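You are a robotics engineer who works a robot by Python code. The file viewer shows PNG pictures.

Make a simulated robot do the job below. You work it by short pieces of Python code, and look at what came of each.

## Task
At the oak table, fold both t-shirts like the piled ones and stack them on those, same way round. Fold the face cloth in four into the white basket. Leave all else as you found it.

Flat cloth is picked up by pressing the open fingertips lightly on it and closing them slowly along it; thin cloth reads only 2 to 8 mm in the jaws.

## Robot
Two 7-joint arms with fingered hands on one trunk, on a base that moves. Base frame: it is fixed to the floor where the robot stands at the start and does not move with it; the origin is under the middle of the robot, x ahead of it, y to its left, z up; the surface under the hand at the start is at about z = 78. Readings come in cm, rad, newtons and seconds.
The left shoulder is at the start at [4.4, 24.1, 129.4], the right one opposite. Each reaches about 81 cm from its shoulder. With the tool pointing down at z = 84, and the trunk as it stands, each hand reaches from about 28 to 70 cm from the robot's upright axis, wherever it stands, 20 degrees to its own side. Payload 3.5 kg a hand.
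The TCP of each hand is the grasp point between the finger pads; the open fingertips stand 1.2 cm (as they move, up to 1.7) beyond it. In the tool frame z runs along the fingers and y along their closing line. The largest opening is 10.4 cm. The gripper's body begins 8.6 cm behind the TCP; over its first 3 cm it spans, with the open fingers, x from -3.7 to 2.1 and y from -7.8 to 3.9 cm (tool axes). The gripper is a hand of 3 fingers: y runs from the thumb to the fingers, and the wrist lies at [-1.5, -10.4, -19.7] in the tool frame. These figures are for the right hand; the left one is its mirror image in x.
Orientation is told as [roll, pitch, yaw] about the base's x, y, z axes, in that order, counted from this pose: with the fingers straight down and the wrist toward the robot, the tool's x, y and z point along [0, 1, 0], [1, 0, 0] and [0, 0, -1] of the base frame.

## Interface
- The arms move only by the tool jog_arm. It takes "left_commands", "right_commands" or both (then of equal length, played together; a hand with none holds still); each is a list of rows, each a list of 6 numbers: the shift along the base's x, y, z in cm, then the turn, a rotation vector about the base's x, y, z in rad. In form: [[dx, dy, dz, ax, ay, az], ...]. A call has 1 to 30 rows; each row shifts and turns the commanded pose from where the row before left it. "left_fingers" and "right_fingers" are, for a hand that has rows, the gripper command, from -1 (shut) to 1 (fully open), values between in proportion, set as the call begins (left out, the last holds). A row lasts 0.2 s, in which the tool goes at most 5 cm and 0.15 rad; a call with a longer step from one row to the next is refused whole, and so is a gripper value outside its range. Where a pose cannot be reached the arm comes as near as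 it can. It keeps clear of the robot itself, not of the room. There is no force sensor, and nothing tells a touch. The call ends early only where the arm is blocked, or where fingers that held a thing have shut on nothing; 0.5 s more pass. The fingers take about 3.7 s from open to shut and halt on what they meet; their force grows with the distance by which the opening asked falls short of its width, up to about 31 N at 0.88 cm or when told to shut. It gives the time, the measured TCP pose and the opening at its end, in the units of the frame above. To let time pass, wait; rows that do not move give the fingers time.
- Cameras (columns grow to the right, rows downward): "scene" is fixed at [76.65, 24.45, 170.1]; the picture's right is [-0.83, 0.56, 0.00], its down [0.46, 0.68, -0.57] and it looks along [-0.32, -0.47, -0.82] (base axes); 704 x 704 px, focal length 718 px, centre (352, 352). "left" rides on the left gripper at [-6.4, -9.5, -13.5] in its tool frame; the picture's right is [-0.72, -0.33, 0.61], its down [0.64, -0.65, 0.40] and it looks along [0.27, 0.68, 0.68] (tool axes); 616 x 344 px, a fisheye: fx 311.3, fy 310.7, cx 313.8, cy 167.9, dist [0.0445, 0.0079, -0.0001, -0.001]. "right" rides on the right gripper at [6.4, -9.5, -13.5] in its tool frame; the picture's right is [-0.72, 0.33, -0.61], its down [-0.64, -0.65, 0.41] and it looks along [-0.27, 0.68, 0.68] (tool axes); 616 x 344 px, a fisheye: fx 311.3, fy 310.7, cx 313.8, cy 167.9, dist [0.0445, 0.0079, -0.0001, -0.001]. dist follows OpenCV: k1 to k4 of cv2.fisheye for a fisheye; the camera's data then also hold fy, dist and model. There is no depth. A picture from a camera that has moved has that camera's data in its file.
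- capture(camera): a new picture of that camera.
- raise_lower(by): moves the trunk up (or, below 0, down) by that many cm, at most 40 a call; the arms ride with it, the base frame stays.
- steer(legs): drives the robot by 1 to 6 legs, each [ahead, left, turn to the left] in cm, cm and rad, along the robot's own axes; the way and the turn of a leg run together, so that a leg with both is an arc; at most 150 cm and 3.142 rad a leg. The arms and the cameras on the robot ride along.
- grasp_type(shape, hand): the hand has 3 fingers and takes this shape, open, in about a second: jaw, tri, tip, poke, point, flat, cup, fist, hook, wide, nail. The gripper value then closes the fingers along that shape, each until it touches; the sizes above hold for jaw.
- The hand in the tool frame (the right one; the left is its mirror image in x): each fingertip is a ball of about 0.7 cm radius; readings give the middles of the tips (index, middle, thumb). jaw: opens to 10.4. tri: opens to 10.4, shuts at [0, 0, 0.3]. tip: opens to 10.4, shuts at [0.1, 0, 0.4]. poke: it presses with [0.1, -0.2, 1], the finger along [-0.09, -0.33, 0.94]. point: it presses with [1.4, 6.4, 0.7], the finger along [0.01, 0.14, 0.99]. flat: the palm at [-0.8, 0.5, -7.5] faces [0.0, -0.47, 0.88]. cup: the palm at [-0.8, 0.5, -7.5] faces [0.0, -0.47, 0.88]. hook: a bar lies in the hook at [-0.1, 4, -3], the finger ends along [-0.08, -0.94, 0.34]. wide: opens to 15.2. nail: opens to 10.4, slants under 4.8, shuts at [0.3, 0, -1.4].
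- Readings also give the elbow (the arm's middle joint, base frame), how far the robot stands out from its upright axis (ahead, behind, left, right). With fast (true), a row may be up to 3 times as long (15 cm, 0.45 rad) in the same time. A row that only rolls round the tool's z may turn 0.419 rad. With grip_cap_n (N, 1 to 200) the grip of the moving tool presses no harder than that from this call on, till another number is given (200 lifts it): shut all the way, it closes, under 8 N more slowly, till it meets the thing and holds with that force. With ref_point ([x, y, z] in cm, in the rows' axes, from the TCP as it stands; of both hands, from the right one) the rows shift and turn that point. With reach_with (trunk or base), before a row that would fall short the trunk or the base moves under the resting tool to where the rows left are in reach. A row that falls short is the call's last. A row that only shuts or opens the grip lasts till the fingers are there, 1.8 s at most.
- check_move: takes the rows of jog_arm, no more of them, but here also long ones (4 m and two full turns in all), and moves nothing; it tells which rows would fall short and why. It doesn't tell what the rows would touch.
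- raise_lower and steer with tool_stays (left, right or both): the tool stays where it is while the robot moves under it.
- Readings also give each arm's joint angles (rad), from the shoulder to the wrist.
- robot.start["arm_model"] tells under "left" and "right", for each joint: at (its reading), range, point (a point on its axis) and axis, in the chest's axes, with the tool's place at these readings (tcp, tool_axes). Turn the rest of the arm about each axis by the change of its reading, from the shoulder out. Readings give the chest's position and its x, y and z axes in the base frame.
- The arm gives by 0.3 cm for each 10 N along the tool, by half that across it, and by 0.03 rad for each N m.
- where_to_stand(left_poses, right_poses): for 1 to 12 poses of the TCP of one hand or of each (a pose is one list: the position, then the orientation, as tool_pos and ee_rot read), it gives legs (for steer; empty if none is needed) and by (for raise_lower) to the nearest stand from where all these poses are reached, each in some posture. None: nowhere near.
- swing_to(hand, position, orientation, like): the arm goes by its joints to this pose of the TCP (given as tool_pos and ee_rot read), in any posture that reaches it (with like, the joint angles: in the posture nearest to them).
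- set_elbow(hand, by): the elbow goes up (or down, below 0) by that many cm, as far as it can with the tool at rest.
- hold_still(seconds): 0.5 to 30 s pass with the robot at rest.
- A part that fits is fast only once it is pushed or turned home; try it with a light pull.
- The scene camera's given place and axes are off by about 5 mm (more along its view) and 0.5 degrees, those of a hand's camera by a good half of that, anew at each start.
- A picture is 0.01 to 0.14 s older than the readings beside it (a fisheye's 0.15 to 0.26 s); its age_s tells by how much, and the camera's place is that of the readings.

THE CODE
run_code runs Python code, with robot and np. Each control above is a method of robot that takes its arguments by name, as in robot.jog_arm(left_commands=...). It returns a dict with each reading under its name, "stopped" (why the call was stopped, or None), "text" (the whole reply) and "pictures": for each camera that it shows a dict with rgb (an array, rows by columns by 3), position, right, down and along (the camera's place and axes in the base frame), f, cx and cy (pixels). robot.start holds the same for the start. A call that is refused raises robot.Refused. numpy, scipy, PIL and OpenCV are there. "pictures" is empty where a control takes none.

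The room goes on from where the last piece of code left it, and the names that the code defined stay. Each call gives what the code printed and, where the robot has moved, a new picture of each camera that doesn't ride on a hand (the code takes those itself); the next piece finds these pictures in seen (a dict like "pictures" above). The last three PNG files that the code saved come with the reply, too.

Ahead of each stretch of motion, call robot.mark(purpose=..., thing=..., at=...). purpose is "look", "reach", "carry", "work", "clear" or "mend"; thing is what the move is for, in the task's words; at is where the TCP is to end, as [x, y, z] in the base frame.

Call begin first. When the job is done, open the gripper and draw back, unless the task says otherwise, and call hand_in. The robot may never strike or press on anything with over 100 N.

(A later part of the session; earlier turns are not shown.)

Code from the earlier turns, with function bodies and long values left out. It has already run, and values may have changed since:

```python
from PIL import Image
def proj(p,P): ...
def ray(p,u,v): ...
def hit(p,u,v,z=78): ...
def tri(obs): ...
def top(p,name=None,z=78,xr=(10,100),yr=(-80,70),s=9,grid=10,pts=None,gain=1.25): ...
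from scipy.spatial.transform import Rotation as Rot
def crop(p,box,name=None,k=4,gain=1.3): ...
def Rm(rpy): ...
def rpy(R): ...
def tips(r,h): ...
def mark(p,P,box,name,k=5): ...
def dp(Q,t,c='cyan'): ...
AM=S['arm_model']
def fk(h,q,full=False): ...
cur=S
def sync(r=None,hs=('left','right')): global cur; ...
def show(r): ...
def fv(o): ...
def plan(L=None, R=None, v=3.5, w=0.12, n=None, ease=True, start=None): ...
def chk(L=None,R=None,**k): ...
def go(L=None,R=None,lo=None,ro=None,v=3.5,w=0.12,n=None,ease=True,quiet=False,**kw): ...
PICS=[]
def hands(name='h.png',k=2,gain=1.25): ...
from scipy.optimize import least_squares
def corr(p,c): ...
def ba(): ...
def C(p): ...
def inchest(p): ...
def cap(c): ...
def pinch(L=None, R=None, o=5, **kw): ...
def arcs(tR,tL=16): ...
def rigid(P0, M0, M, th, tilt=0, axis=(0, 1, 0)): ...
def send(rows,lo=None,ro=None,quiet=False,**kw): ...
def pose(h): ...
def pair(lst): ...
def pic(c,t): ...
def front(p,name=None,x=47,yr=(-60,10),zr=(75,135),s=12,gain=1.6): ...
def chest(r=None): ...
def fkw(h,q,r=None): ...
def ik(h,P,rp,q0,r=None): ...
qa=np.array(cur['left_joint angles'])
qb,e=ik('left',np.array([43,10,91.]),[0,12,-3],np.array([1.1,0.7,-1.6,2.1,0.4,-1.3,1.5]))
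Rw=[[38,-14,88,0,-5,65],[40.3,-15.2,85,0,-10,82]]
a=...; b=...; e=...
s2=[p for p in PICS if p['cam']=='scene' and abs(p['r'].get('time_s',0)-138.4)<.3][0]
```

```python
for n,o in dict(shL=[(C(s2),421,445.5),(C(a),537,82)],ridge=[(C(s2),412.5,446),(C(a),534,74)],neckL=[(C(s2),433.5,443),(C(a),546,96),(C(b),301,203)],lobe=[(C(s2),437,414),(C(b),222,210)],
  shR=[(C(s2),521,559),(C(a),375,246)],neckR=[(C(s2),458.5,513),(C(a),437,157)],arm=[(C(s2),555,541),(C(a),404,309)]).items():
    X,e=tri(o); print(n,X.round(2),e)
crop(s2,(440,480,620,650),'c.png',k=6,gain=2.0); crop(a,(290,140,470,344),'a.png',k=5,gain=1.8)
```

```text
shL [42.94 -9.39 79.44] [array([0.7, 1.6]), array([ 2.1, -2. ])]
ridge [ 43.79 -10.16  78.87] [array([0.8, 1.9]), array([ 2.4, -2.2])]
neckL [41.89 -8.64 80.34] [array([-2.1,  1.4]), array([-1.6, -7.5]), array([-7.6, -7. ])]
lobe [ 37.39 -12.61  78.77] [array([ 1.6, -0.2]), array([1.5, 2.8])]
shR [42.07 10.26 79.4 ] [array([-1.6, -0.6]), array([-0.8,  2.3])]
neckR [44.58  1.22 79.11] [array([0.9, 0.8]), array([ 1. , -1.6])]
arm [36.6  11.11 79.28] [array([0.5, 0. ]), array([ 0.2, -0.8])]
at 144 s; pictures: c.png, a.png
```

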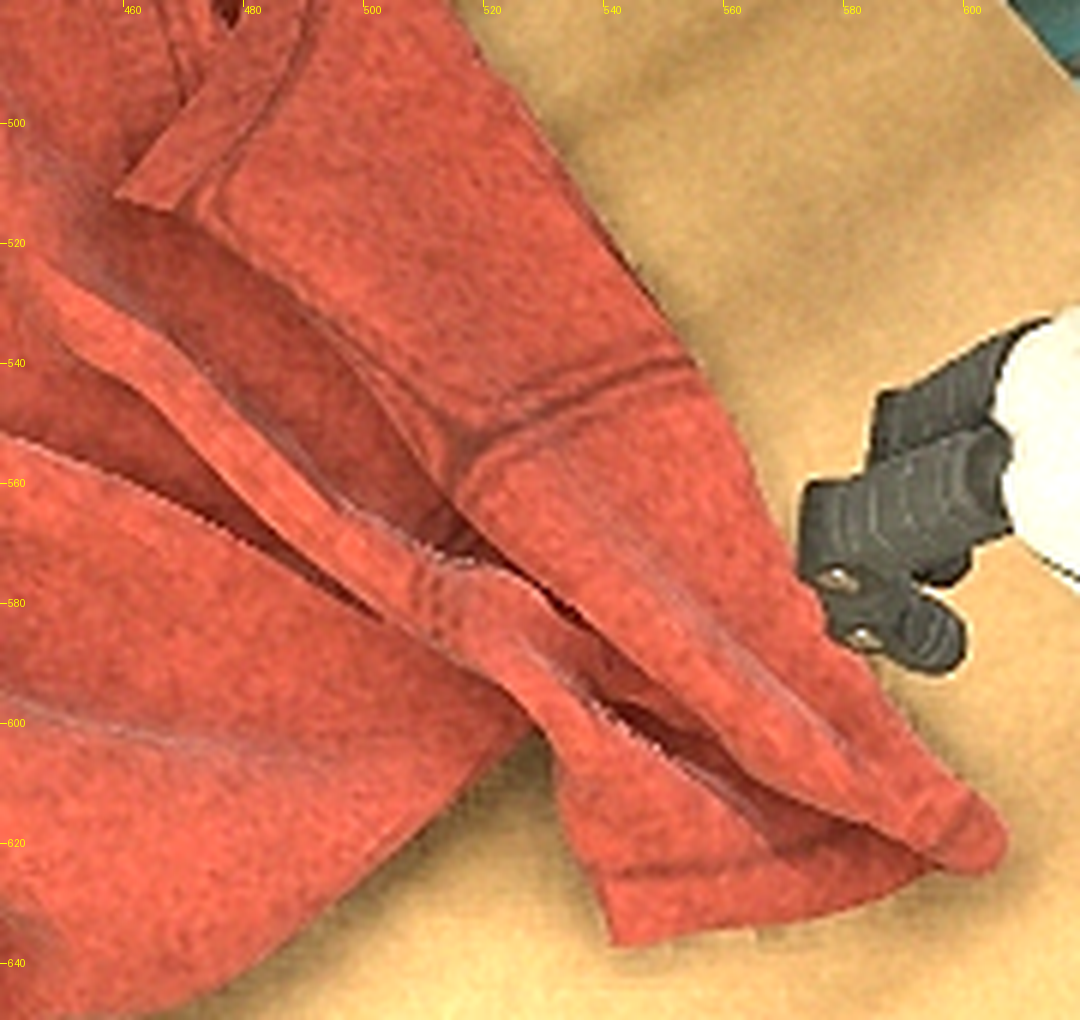

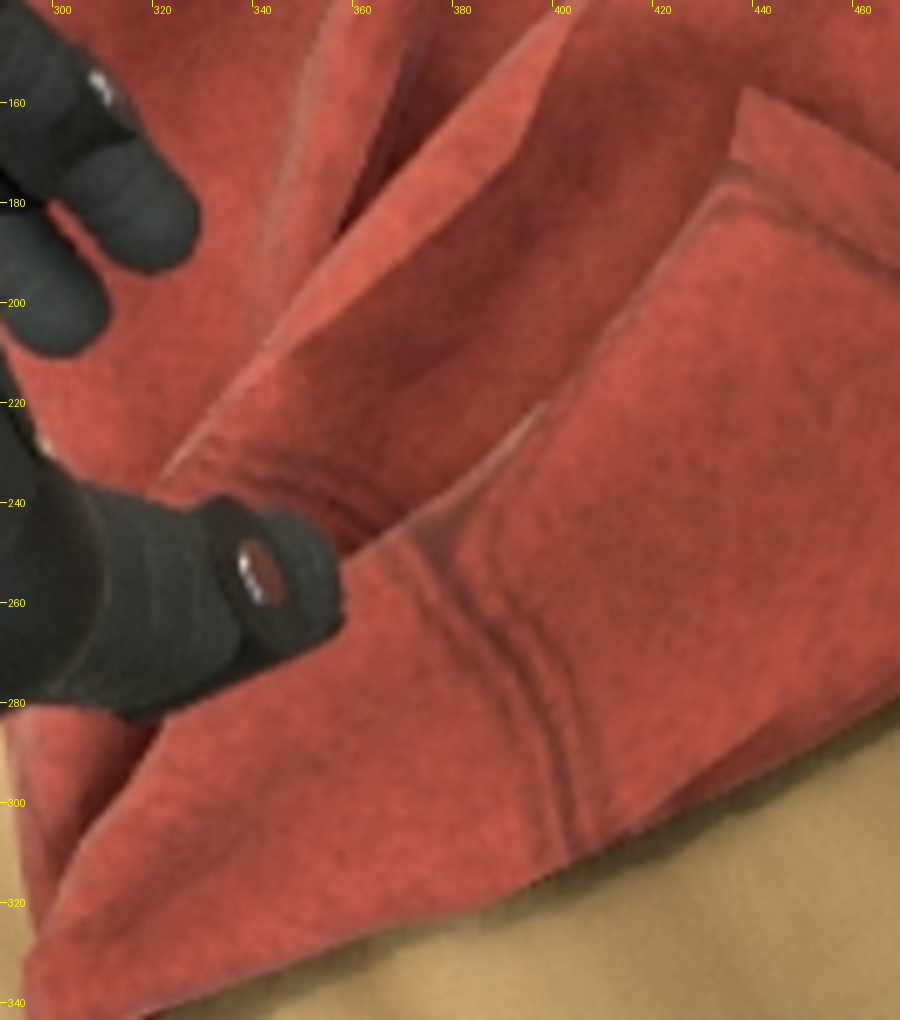

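```python
Lw=[[41.6,9.4,84,0,0,-3],[41.5,9.4,79.9,0,-3,-3]]; Rw=[[43.2,-10.7,84,0,-3,82],[43.25,-10.7,79.9,0,-3,82]]
if chk(Lw,Rw,v=1.8):
    robot.mark(purpose='reach',thing='red t-shirt',at=[41.5,9.4,79.9])
    go(Lw,Rw,v=1.8)
    a0,b0=hands('h0.png',k=2,gain=1.6)
```

```text
7 rows: every row is in reach
t 146.2 stopped None base [4.01, -2.82, 0.001] chest [6.83, -2.66, 129.63]
  left [41.44, 9.41, 79.81] [ 0.1 -2.7 -3. ] open 3.58 err [-0.06  0.01 -0.09] tips [[-0.59, 2.54, 0.42], [1.09, 2.56, 0.44], [-0.04, -2.53, 0.24]] q [ 0.79  0.63 -1.71  1.9  -0.06 -1.23  1.66]
  right [43.34, -10.61, 79.89] [-0.2 -2.9 82.1] open 3.49 err [ 0.09  0.09 -0.01] tips [[0.59, 2.47, 0.46], [-1.07, 2.52, 0.45], [0.01, -2.64, 0.31]] q [ 1.43  0.43 -2.4   1.52  0.11  0.09  1.11]
at 146 s; pictures: scene, h0.png
```

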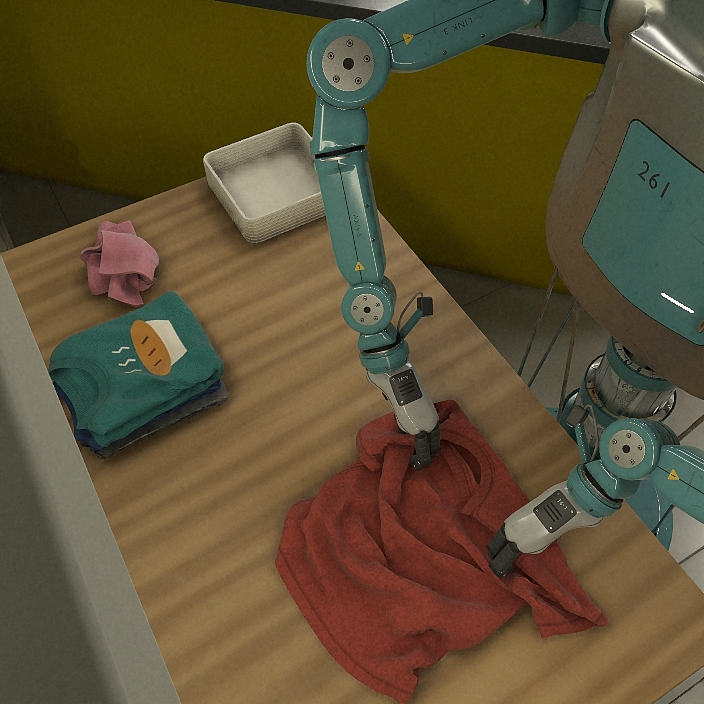

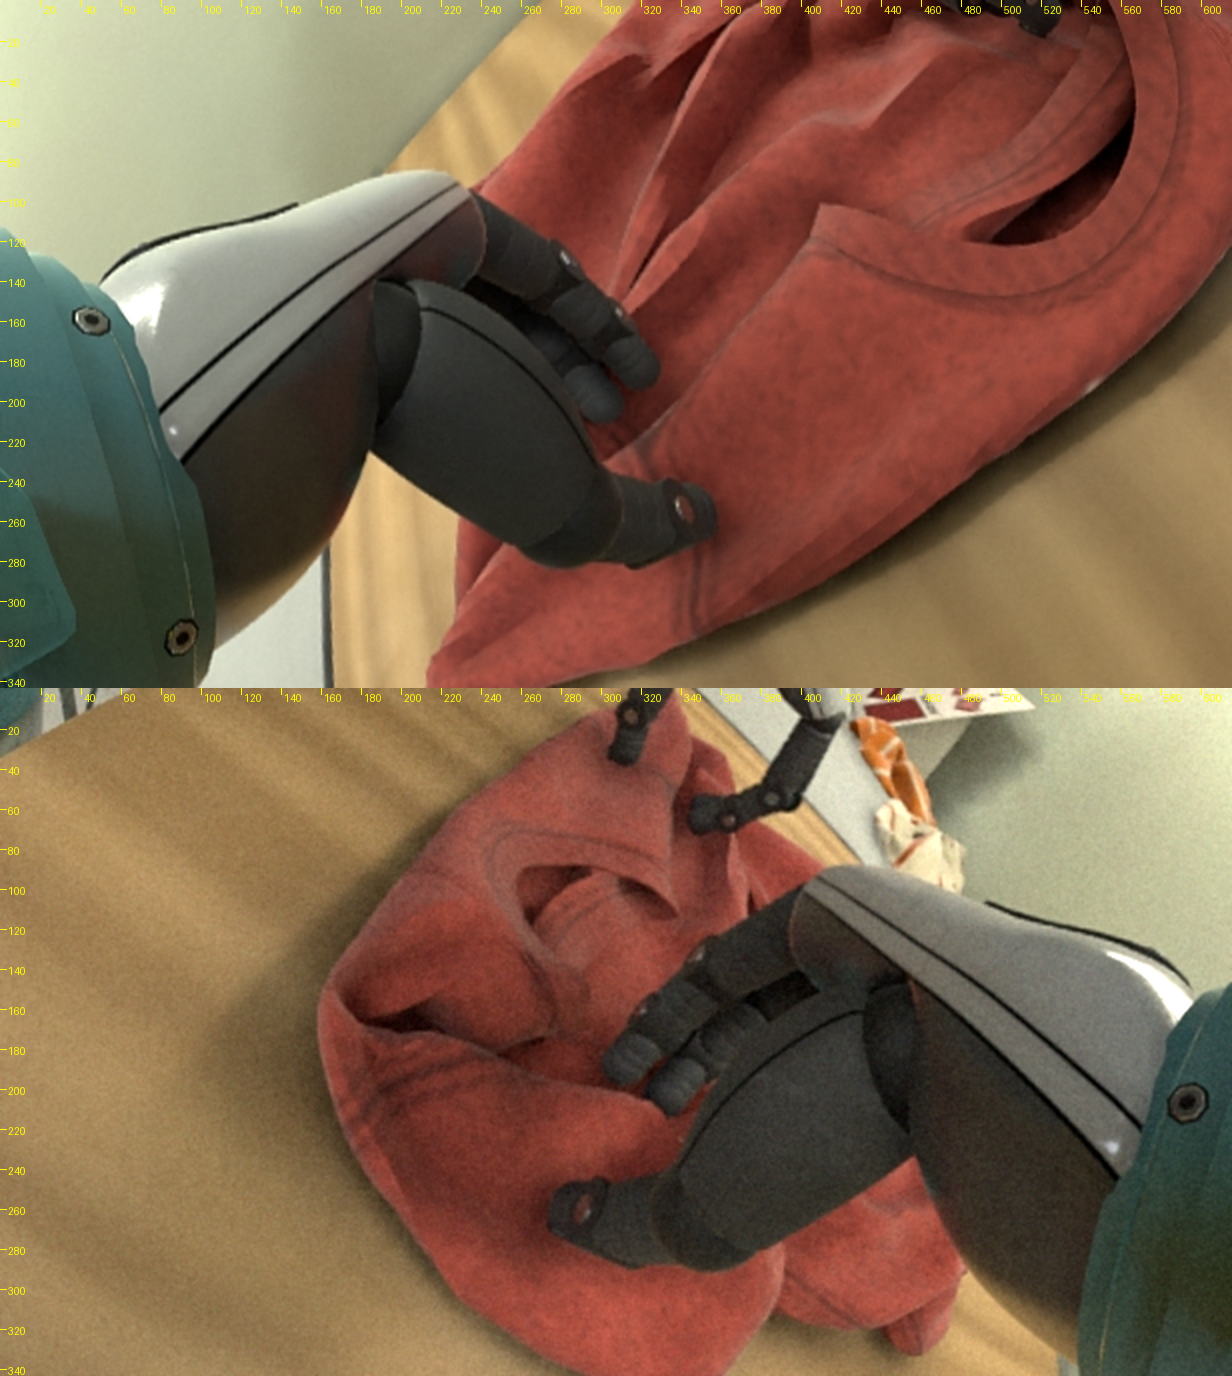

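```python
robot.mark(purpose='work',thing='red t-shirt',at=[38,10,86])
pinch([-1.7,.1,-.1],[-.24,-1.7,-.15],o=3.8,grip_cap_n=16)
go([[39.3,9.7,82.5],[37.5,10.3,86]],[[42.5,-12.8,82.5],[40.5,-14,86,0,-3,70]],v=1.6)
a,b=hands(gain=1.6); s=cap('scene'); crop(s,(330,370,620,660),'a.png',k=4,gain=1.9)
```

```text
t 148.4 stopped None base [4.01, -2.82, 0.001] chest [6.82, -2.66, 129.63]
  left [39.82, 9.42, 79.74] [ 0.1 -2.6 -3. ] open 0.0 err [ 0.02 -0.08 -0.06] tips [[-0.64, 0.67, 0.52], [1.28, 0.33, 0.48], [0.01, -0.94, 0.37]] q [ 0.76  0.64 -1.72  1.93 -0.09 -1.26  1.67]
  right [43.06, -12.36, 79.75] [-0.2 -2.9 82.1] open 0.0 err [0.05 0.04 0.  ] tips [[0.88, 0.07, 0.41], [-1.1, 0.47, 0.45], [0.16, -1.1, 0.39]] q [ 1.42  0.48 -2.4   1.53  0.1   0.1   1.08]
t 150.0 stopped None base [4.01, -2.82, 0.001] chest [6.83, -2.65, 129.59]
  left [37.49, 10.25, 85.95] [ 0.  -2.7 -3. ] open 0.0 err [-0.01 -0.05 -0.05] tips [[-0.64, 0.67, 0.52], [1.09, 0.01, 0.44], [-0.19, -0.77, 0.37]] q [ 0.81  0.74 -1.71  2.21 -0.04 -1.44  1.63]
  right [40.61, -13.96, 85.99] [-0.4 -2.9 70.1] open 0.0 err [ 0.11  0.04 -0.01] tips [[0.69, 0.19, 0.36], [-1.1, 0.47, 0.45], [-0.04, -1.07, 0.34]] q [ 1.56  0.67 -2.4   1.92  0.15 -0.2   1.14]
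at 150 s; pictures: scene, h.png, a.png
```

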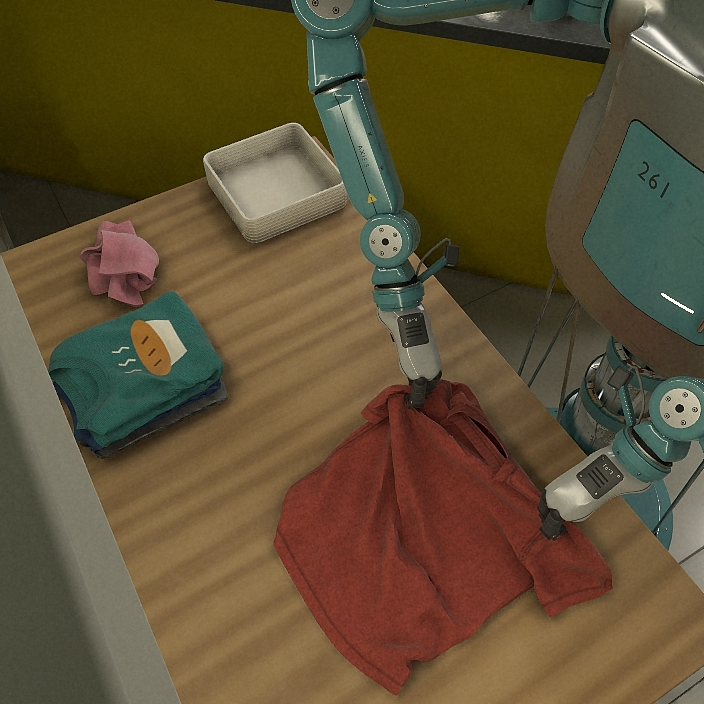

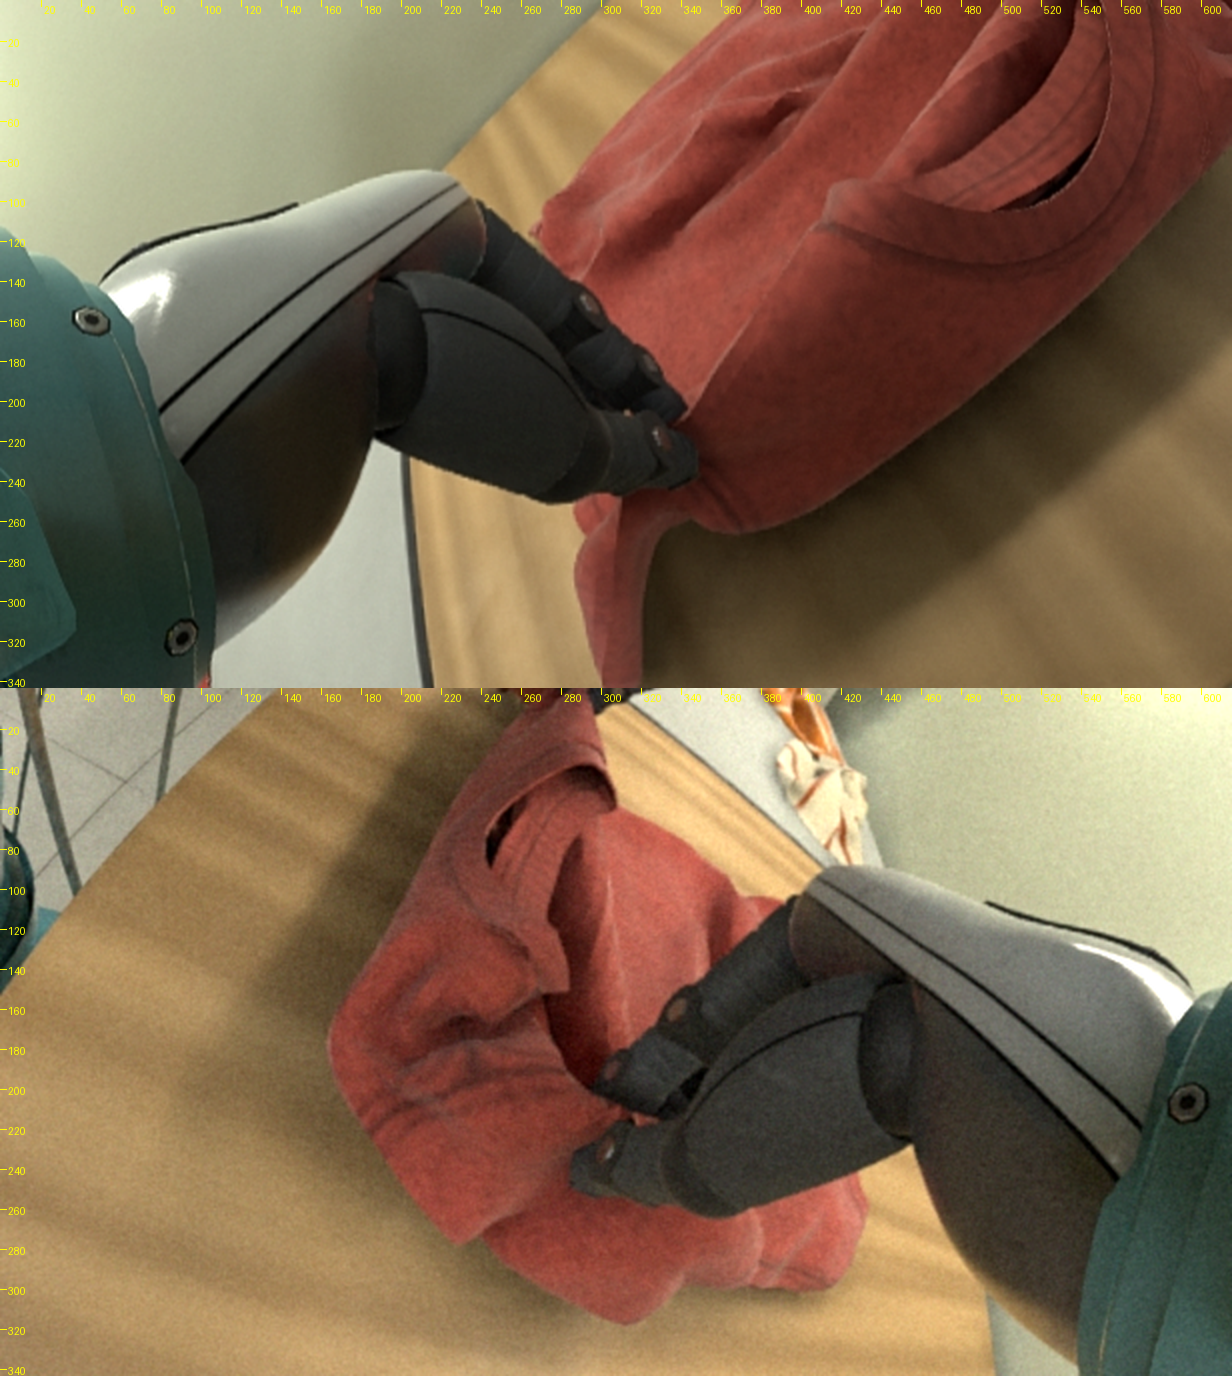

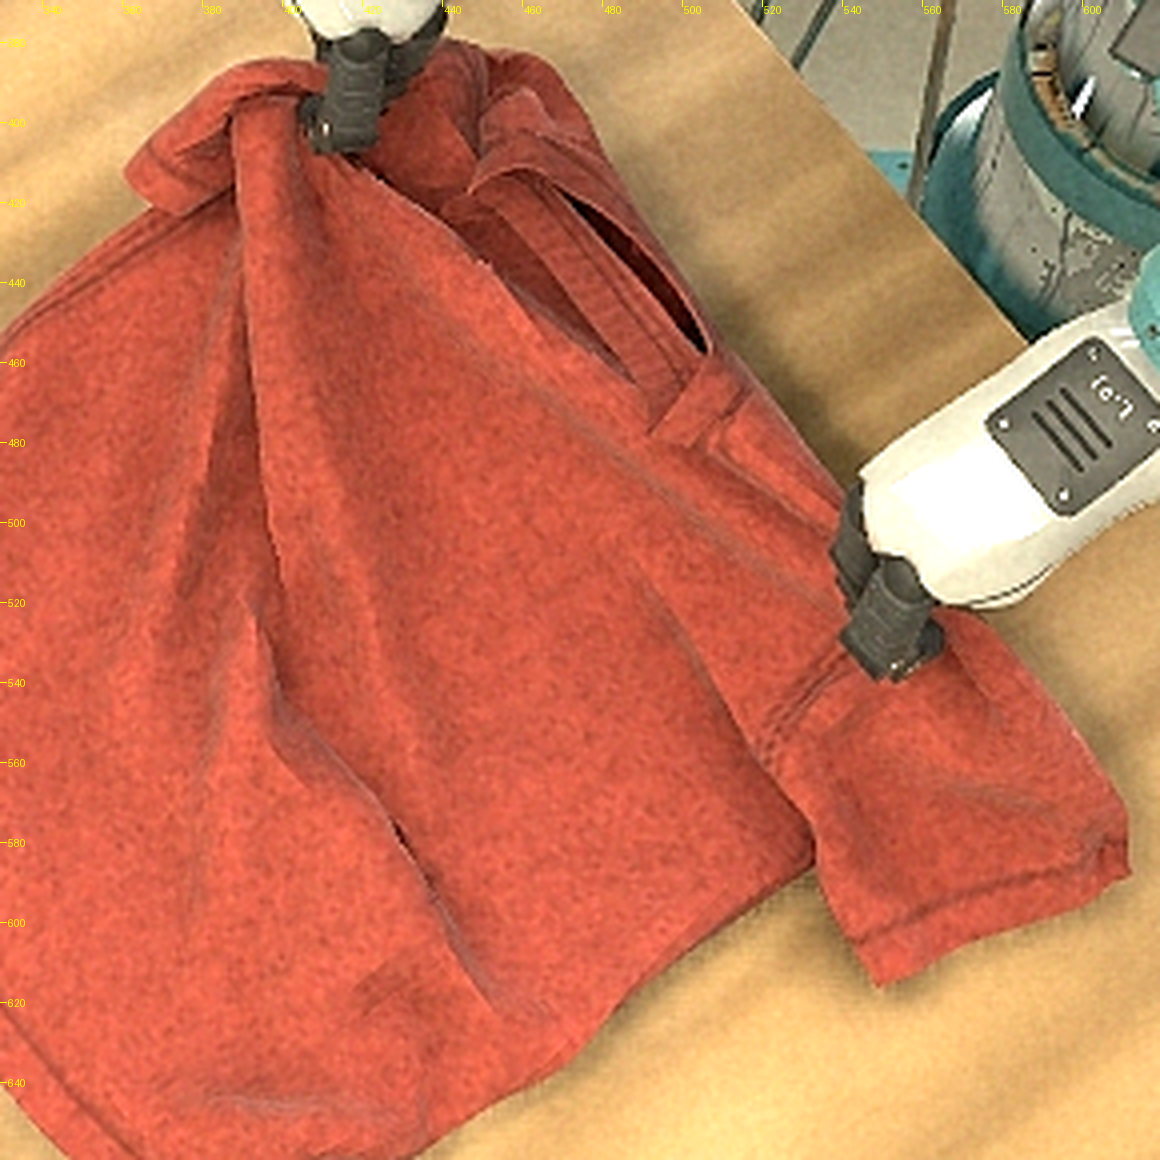

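```python
robot.mark(purpose='mend',thing='red t-shirt',at=[38,-18,88])
go(None,[[40.3,-14.4,86.2],[38.5,-17.6,88,0,-3,55]],n=8,grip_cap_n=1.5)
a,b=hands(gain=1.6); s=cap('scene'); crop(s,(330,330,620,620),'a.png',k=4,gain=1.9)
```

```text
t 152.4 stopped None base [4.01, -2.82, 0.001] chest [6.83, -2.68, 129.55]
  left [37.48, 10.2, 85.95] [ 0.  -2.6 -3. ] open 0.0 err [-0.02 -0.1  -0.05] tips [[-0.64, 0.67, 0.52], [1.09, 0.01, 0.44], [-0.19, -0.77, 0.37]] q [ 0.82  0.74 -1.71  2.21 -0.04 -1.44  1.63]
  right [38.62, -17.5, 87.96] [-0.3 -3.2 55. ] open 0.0 err [ 0.12  0.1  -0.04] tips [[0.61, 0.21, 0.42], [-1.06, 0.52, 0.49], [-0.14, -1.15, 0.52]] q [ 1.48  0.92 -2.28  2.14  0.15 -0.45  1.14]
at 153 s; pictures: scene, h.png, a.png
```

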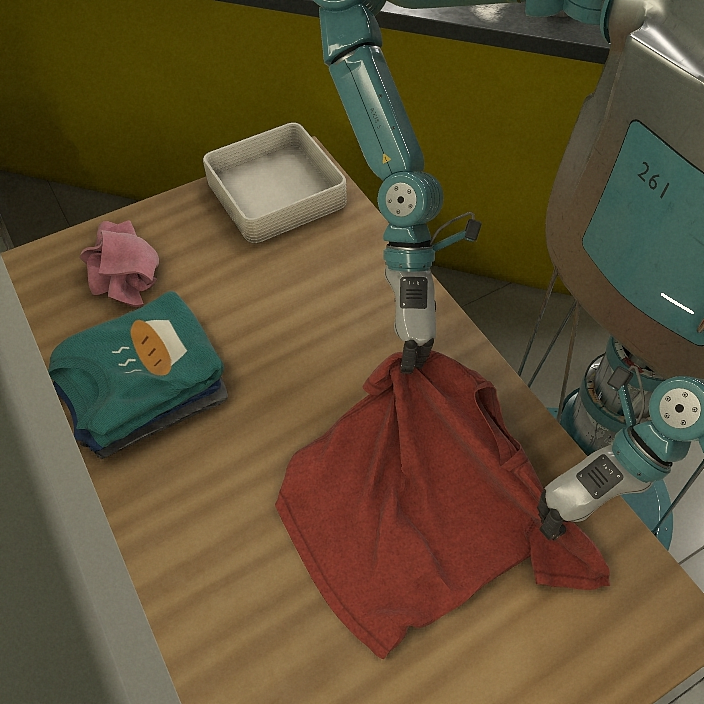

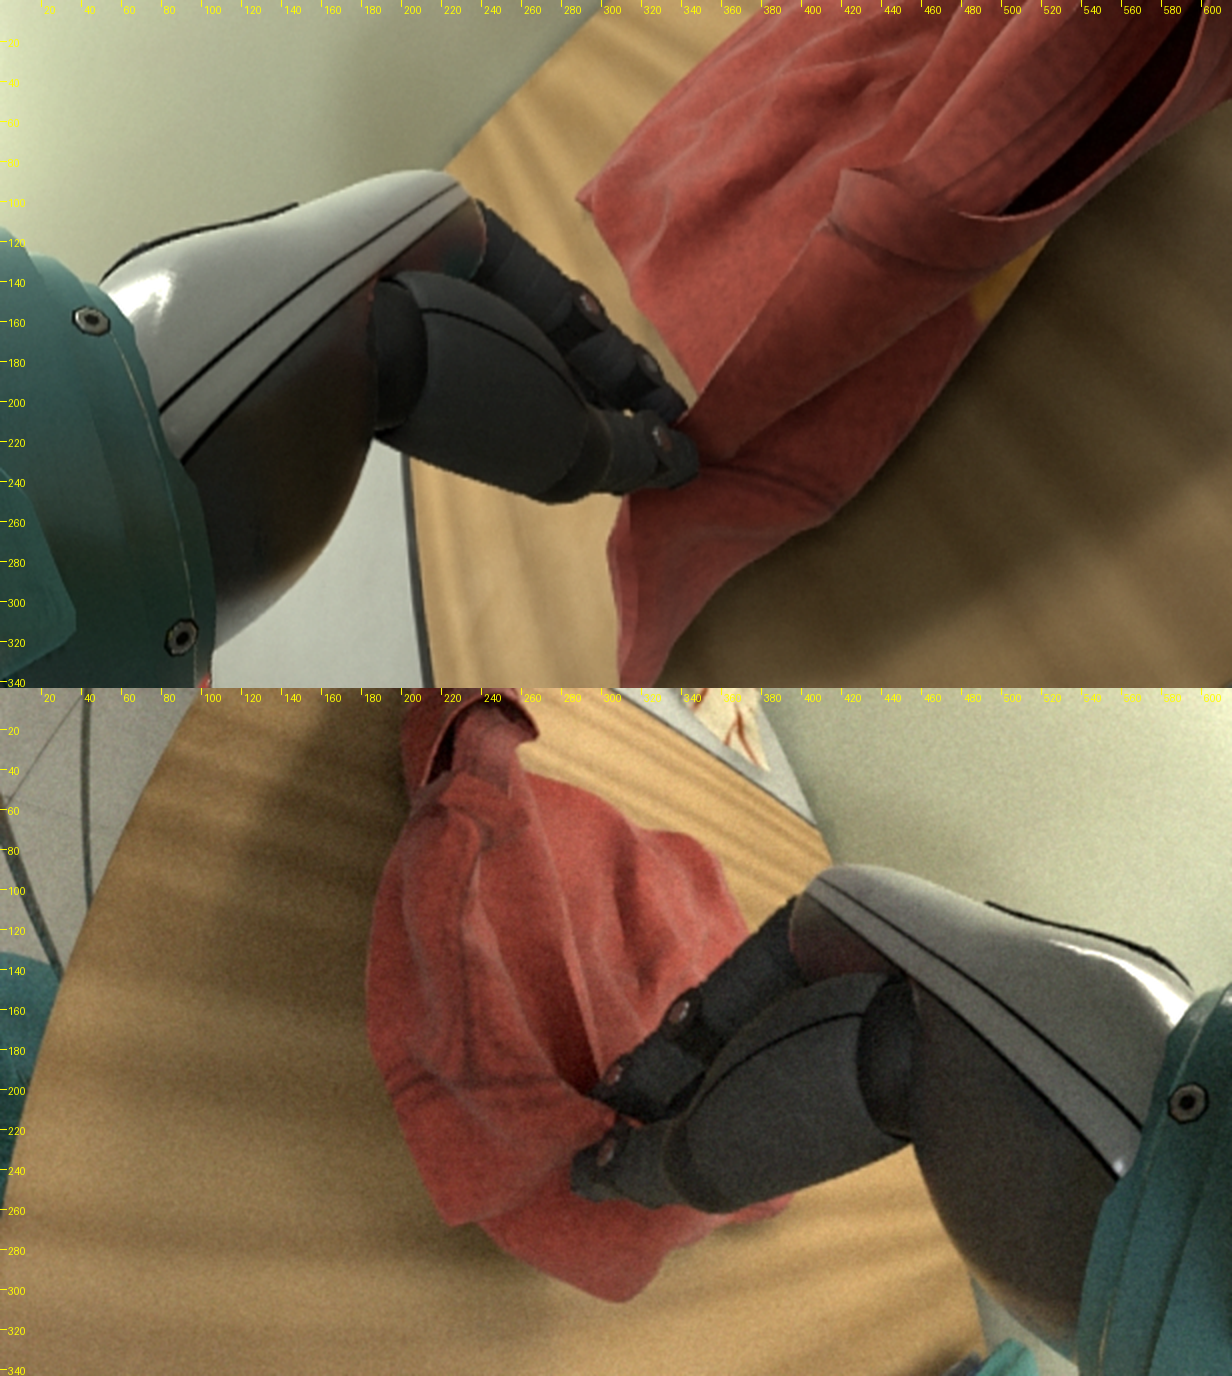

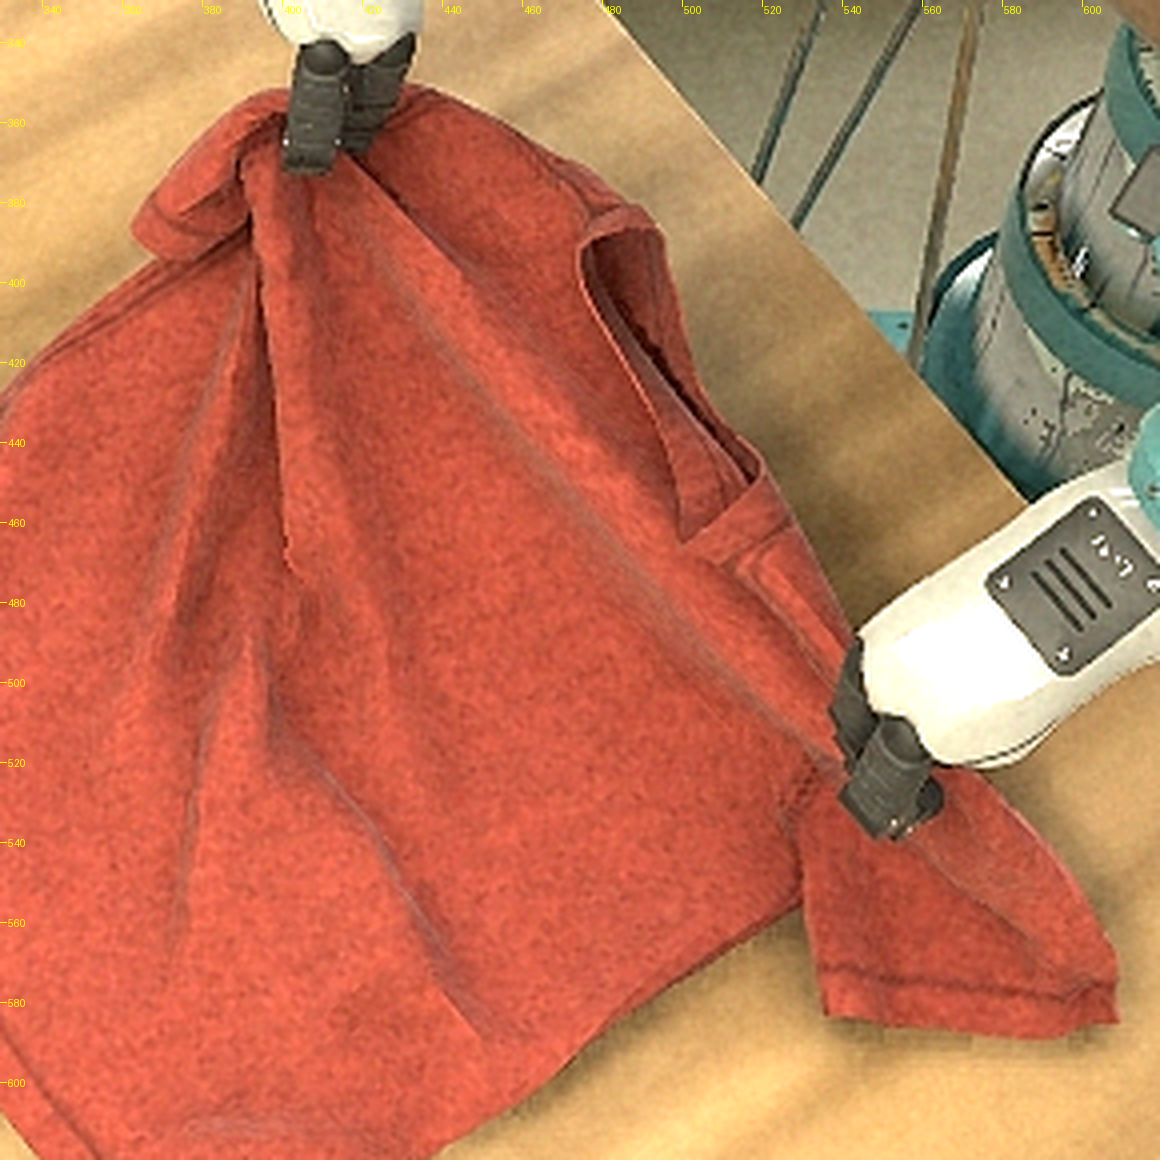

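```python
print(tri([(C(s),430,352),(C(b),233,197)]), tri([(C(s),478,385),(C(b),238,70)]))
robot.mark(purpose='mend',thing='red t-shirt',at=[34,-17,88])
go(None,[[37.5,-17.5,85],[37,-17.4,83.5,0,0,50]],v=1.5,quiet=True,grip_cap_n=16)
go(None,[[37,-17.5,83.6],[37,-17.6,84],[35.5,-18,88,0,0,40]],ro=4.2,n=10)
a,b=hands(gain=1.6); s=cap('scene'); crop(s,(330,330,620,620),'a.png',k=4,gain=1.9)
```

```text
(array([ 35.31240556, -16.80176833,  87.48298032]), [array([8. , 1.6]), array([14.7, 16. ])]) (array([34.54446854, -8.81371523, 89.19575875]), [array([ 2.7, -0.2]), array([3.7, 4.5])])
t 156.9 stopped None base [4.01, -2.82, 0.001] chest [6.85, -2.65, 129.5]
  left [37.49, 10.25, 85.95] [ 0.1 -2.6 -3. ] open 0.0 err [-0.01 -0.05 -0.05] tips [[-0.64, 0.67, 0.52], [1.09, 0.01, 0.44], [-0.19, -0.77, 0.37]] q [ 0.82  0.74 -1.71  2.21 -0.04 -1.44  1.63]
  right [35.61, -17.89, 87.96] [-0.3 -0.1 40.1] open 4.13 err [ 0.11  0.11 -0.04] tips [[0.56, 2.84, 0.36], [-1.09, 2.84, 0.44], [0.04, -2.89, 0.24]] q [ 1.31  0.96 -2.15  2.29  0.09 -0.81  1.3 ]
at 157 s; pictures: scene, h.png, a.png
```

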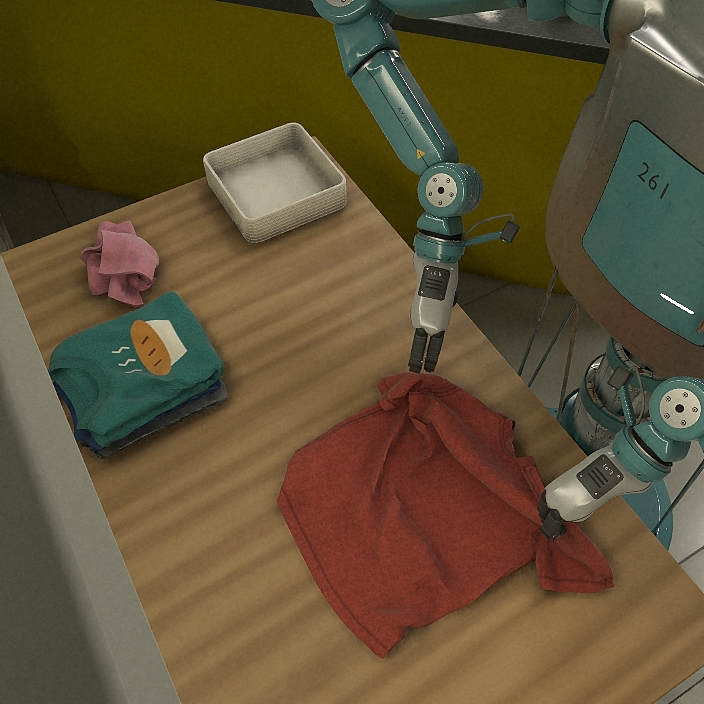

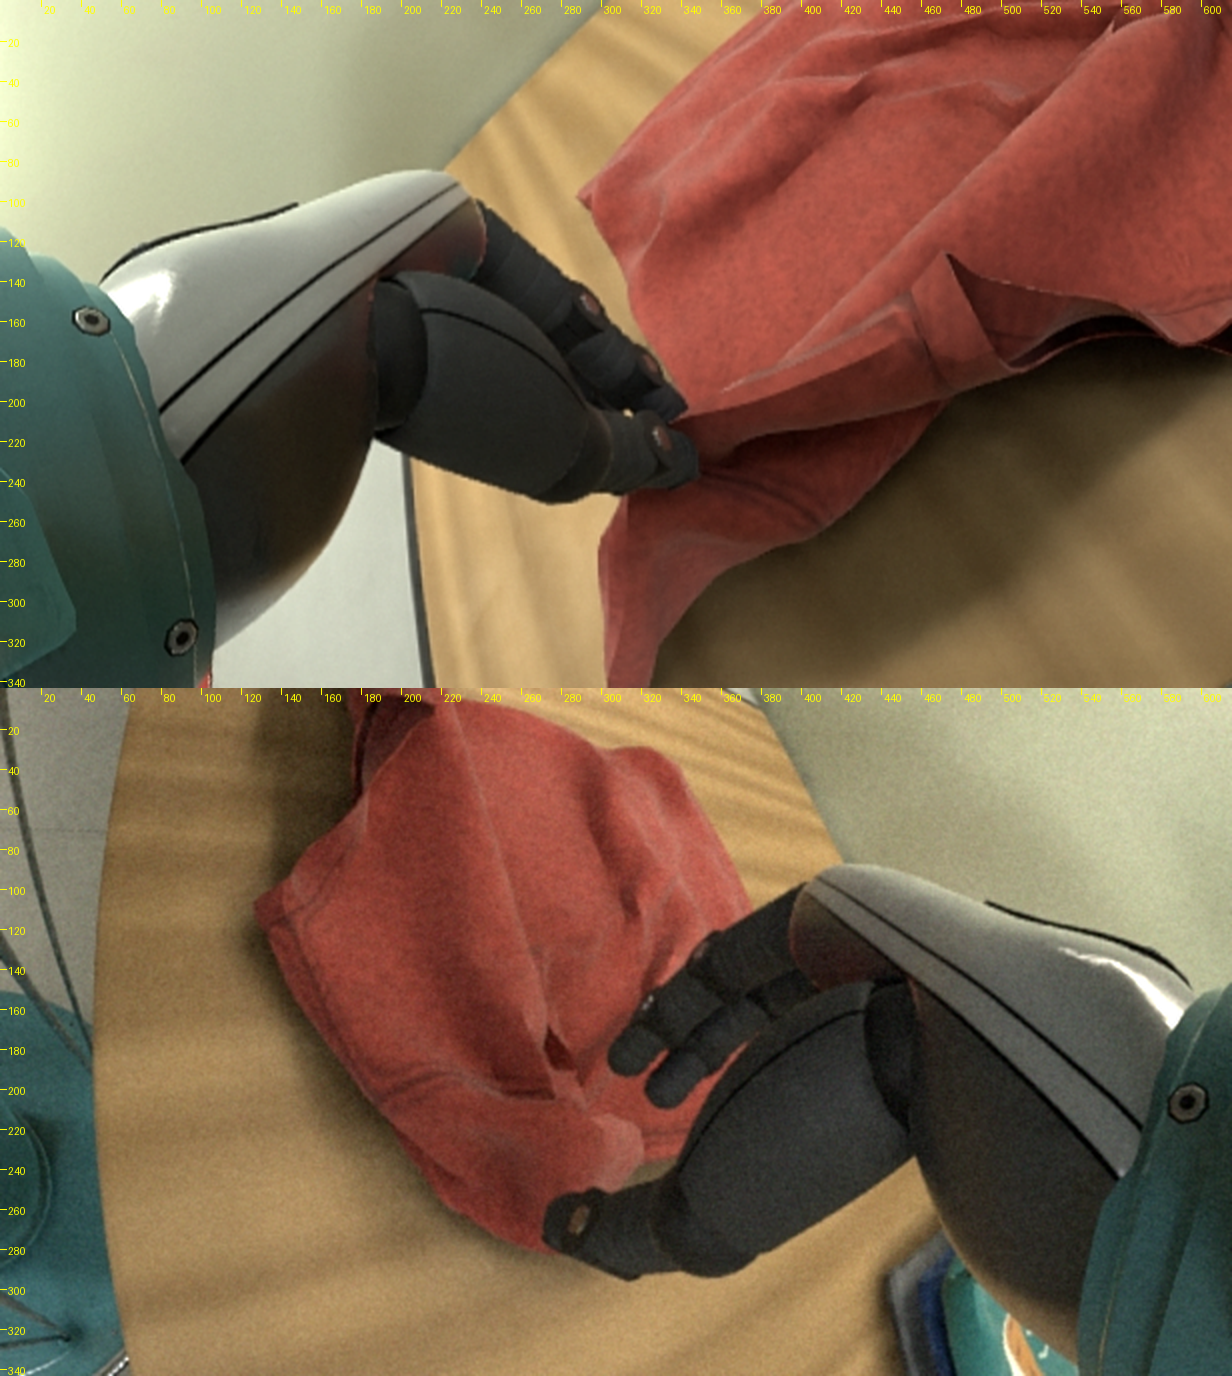

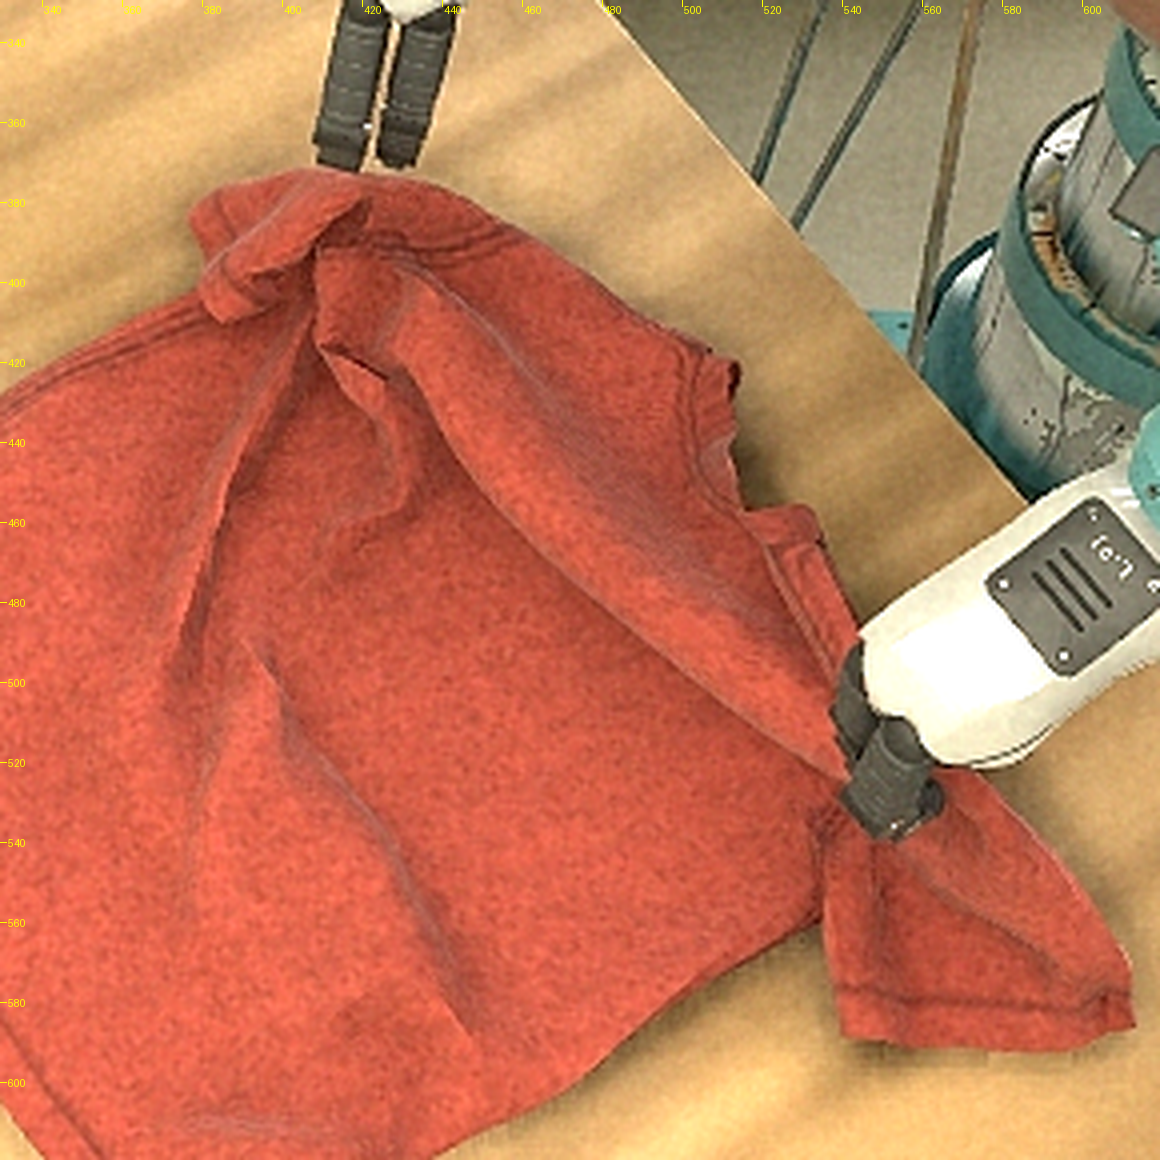

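```python
X,e=tri([(C(s),457,386),(C(b),189,206)]); print(X,e, hit(C(b),189,206,79), hit(C(s),457,386,79))
top(C(s),'t.png',z=79,xr=(22,70),yr=(-28,28),s=20,grid=5,gain=1.7)
E=hit(C(b),189,206,78.9); yw=28; d=np.array([np.cos(np.radians(yw)),np.sin(np.radians(yw)),0])
P=E+0.6*d+np.array([.4,-.8,0]); print(P)
robot.mark(purpose='mend',thing='red t-shirt',at=[P[0],P[1],79.15])
Rw=[[P[0],P[1],83.5,0,0,yw],[P[0],P[1],79.15]]
if chk(None,Rw,v=2):
    go(None,Rw,v=2,quiet=True)
    b0=cap('right')
    pinch(None,1.7*d,o=4.2)
    b=cap('right'); I=Image.new('RGB',(1232,688*2)); I.paste(crop(b0,(0,0,616,344),None,2,1.6),(0,0)); I.paste(crop(b,(0,0,616,344),None,2,1.6),(0,688)); I.save('h.png')
```

```text
[ 32.62129172 -13.94259327  80.17529134] [array([2.7, 0.8]), array([4.3, 3.6])] [ 32.82183812 -13.3219997   79.        ] [ 32.2919594 -14.7753651  79.       ]
[ 33.79060649 -13.81464522  78.9       ]
7 rows: every row is in reach
t 161.1 stopped None base [4.01, -2.82, 0.001] chest [6.84, -2.63, 129.5]
  left [37.48, 10.27, 85.94] [ 0.  -2.6 -3. ] open 0.0 err [-0.02 -0.03 -0.06] tips [[-0.64, 0.67, 0.52], [1.09, 0.01, 0.44], [-0.19, -0.77, 0.37]] q [ 0.82  0.74 -1.71  2.21 -0.04 -1.44  1.63]
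  right [35.58, -12.81, 79.43] [-0.2 -0.3 28. ] open 0.0 err [0.29 0.21 0.28] tips [[0.57, 0.43, 0.55], [-1.08, 0.43, 0.53], [0.01, -1.17, 0.37]] q [ 0.99  0.66 -2.04  2.01 -0.09 -1.01  1.58]
at 161 s; pictures: scene, t.png, h.png
```

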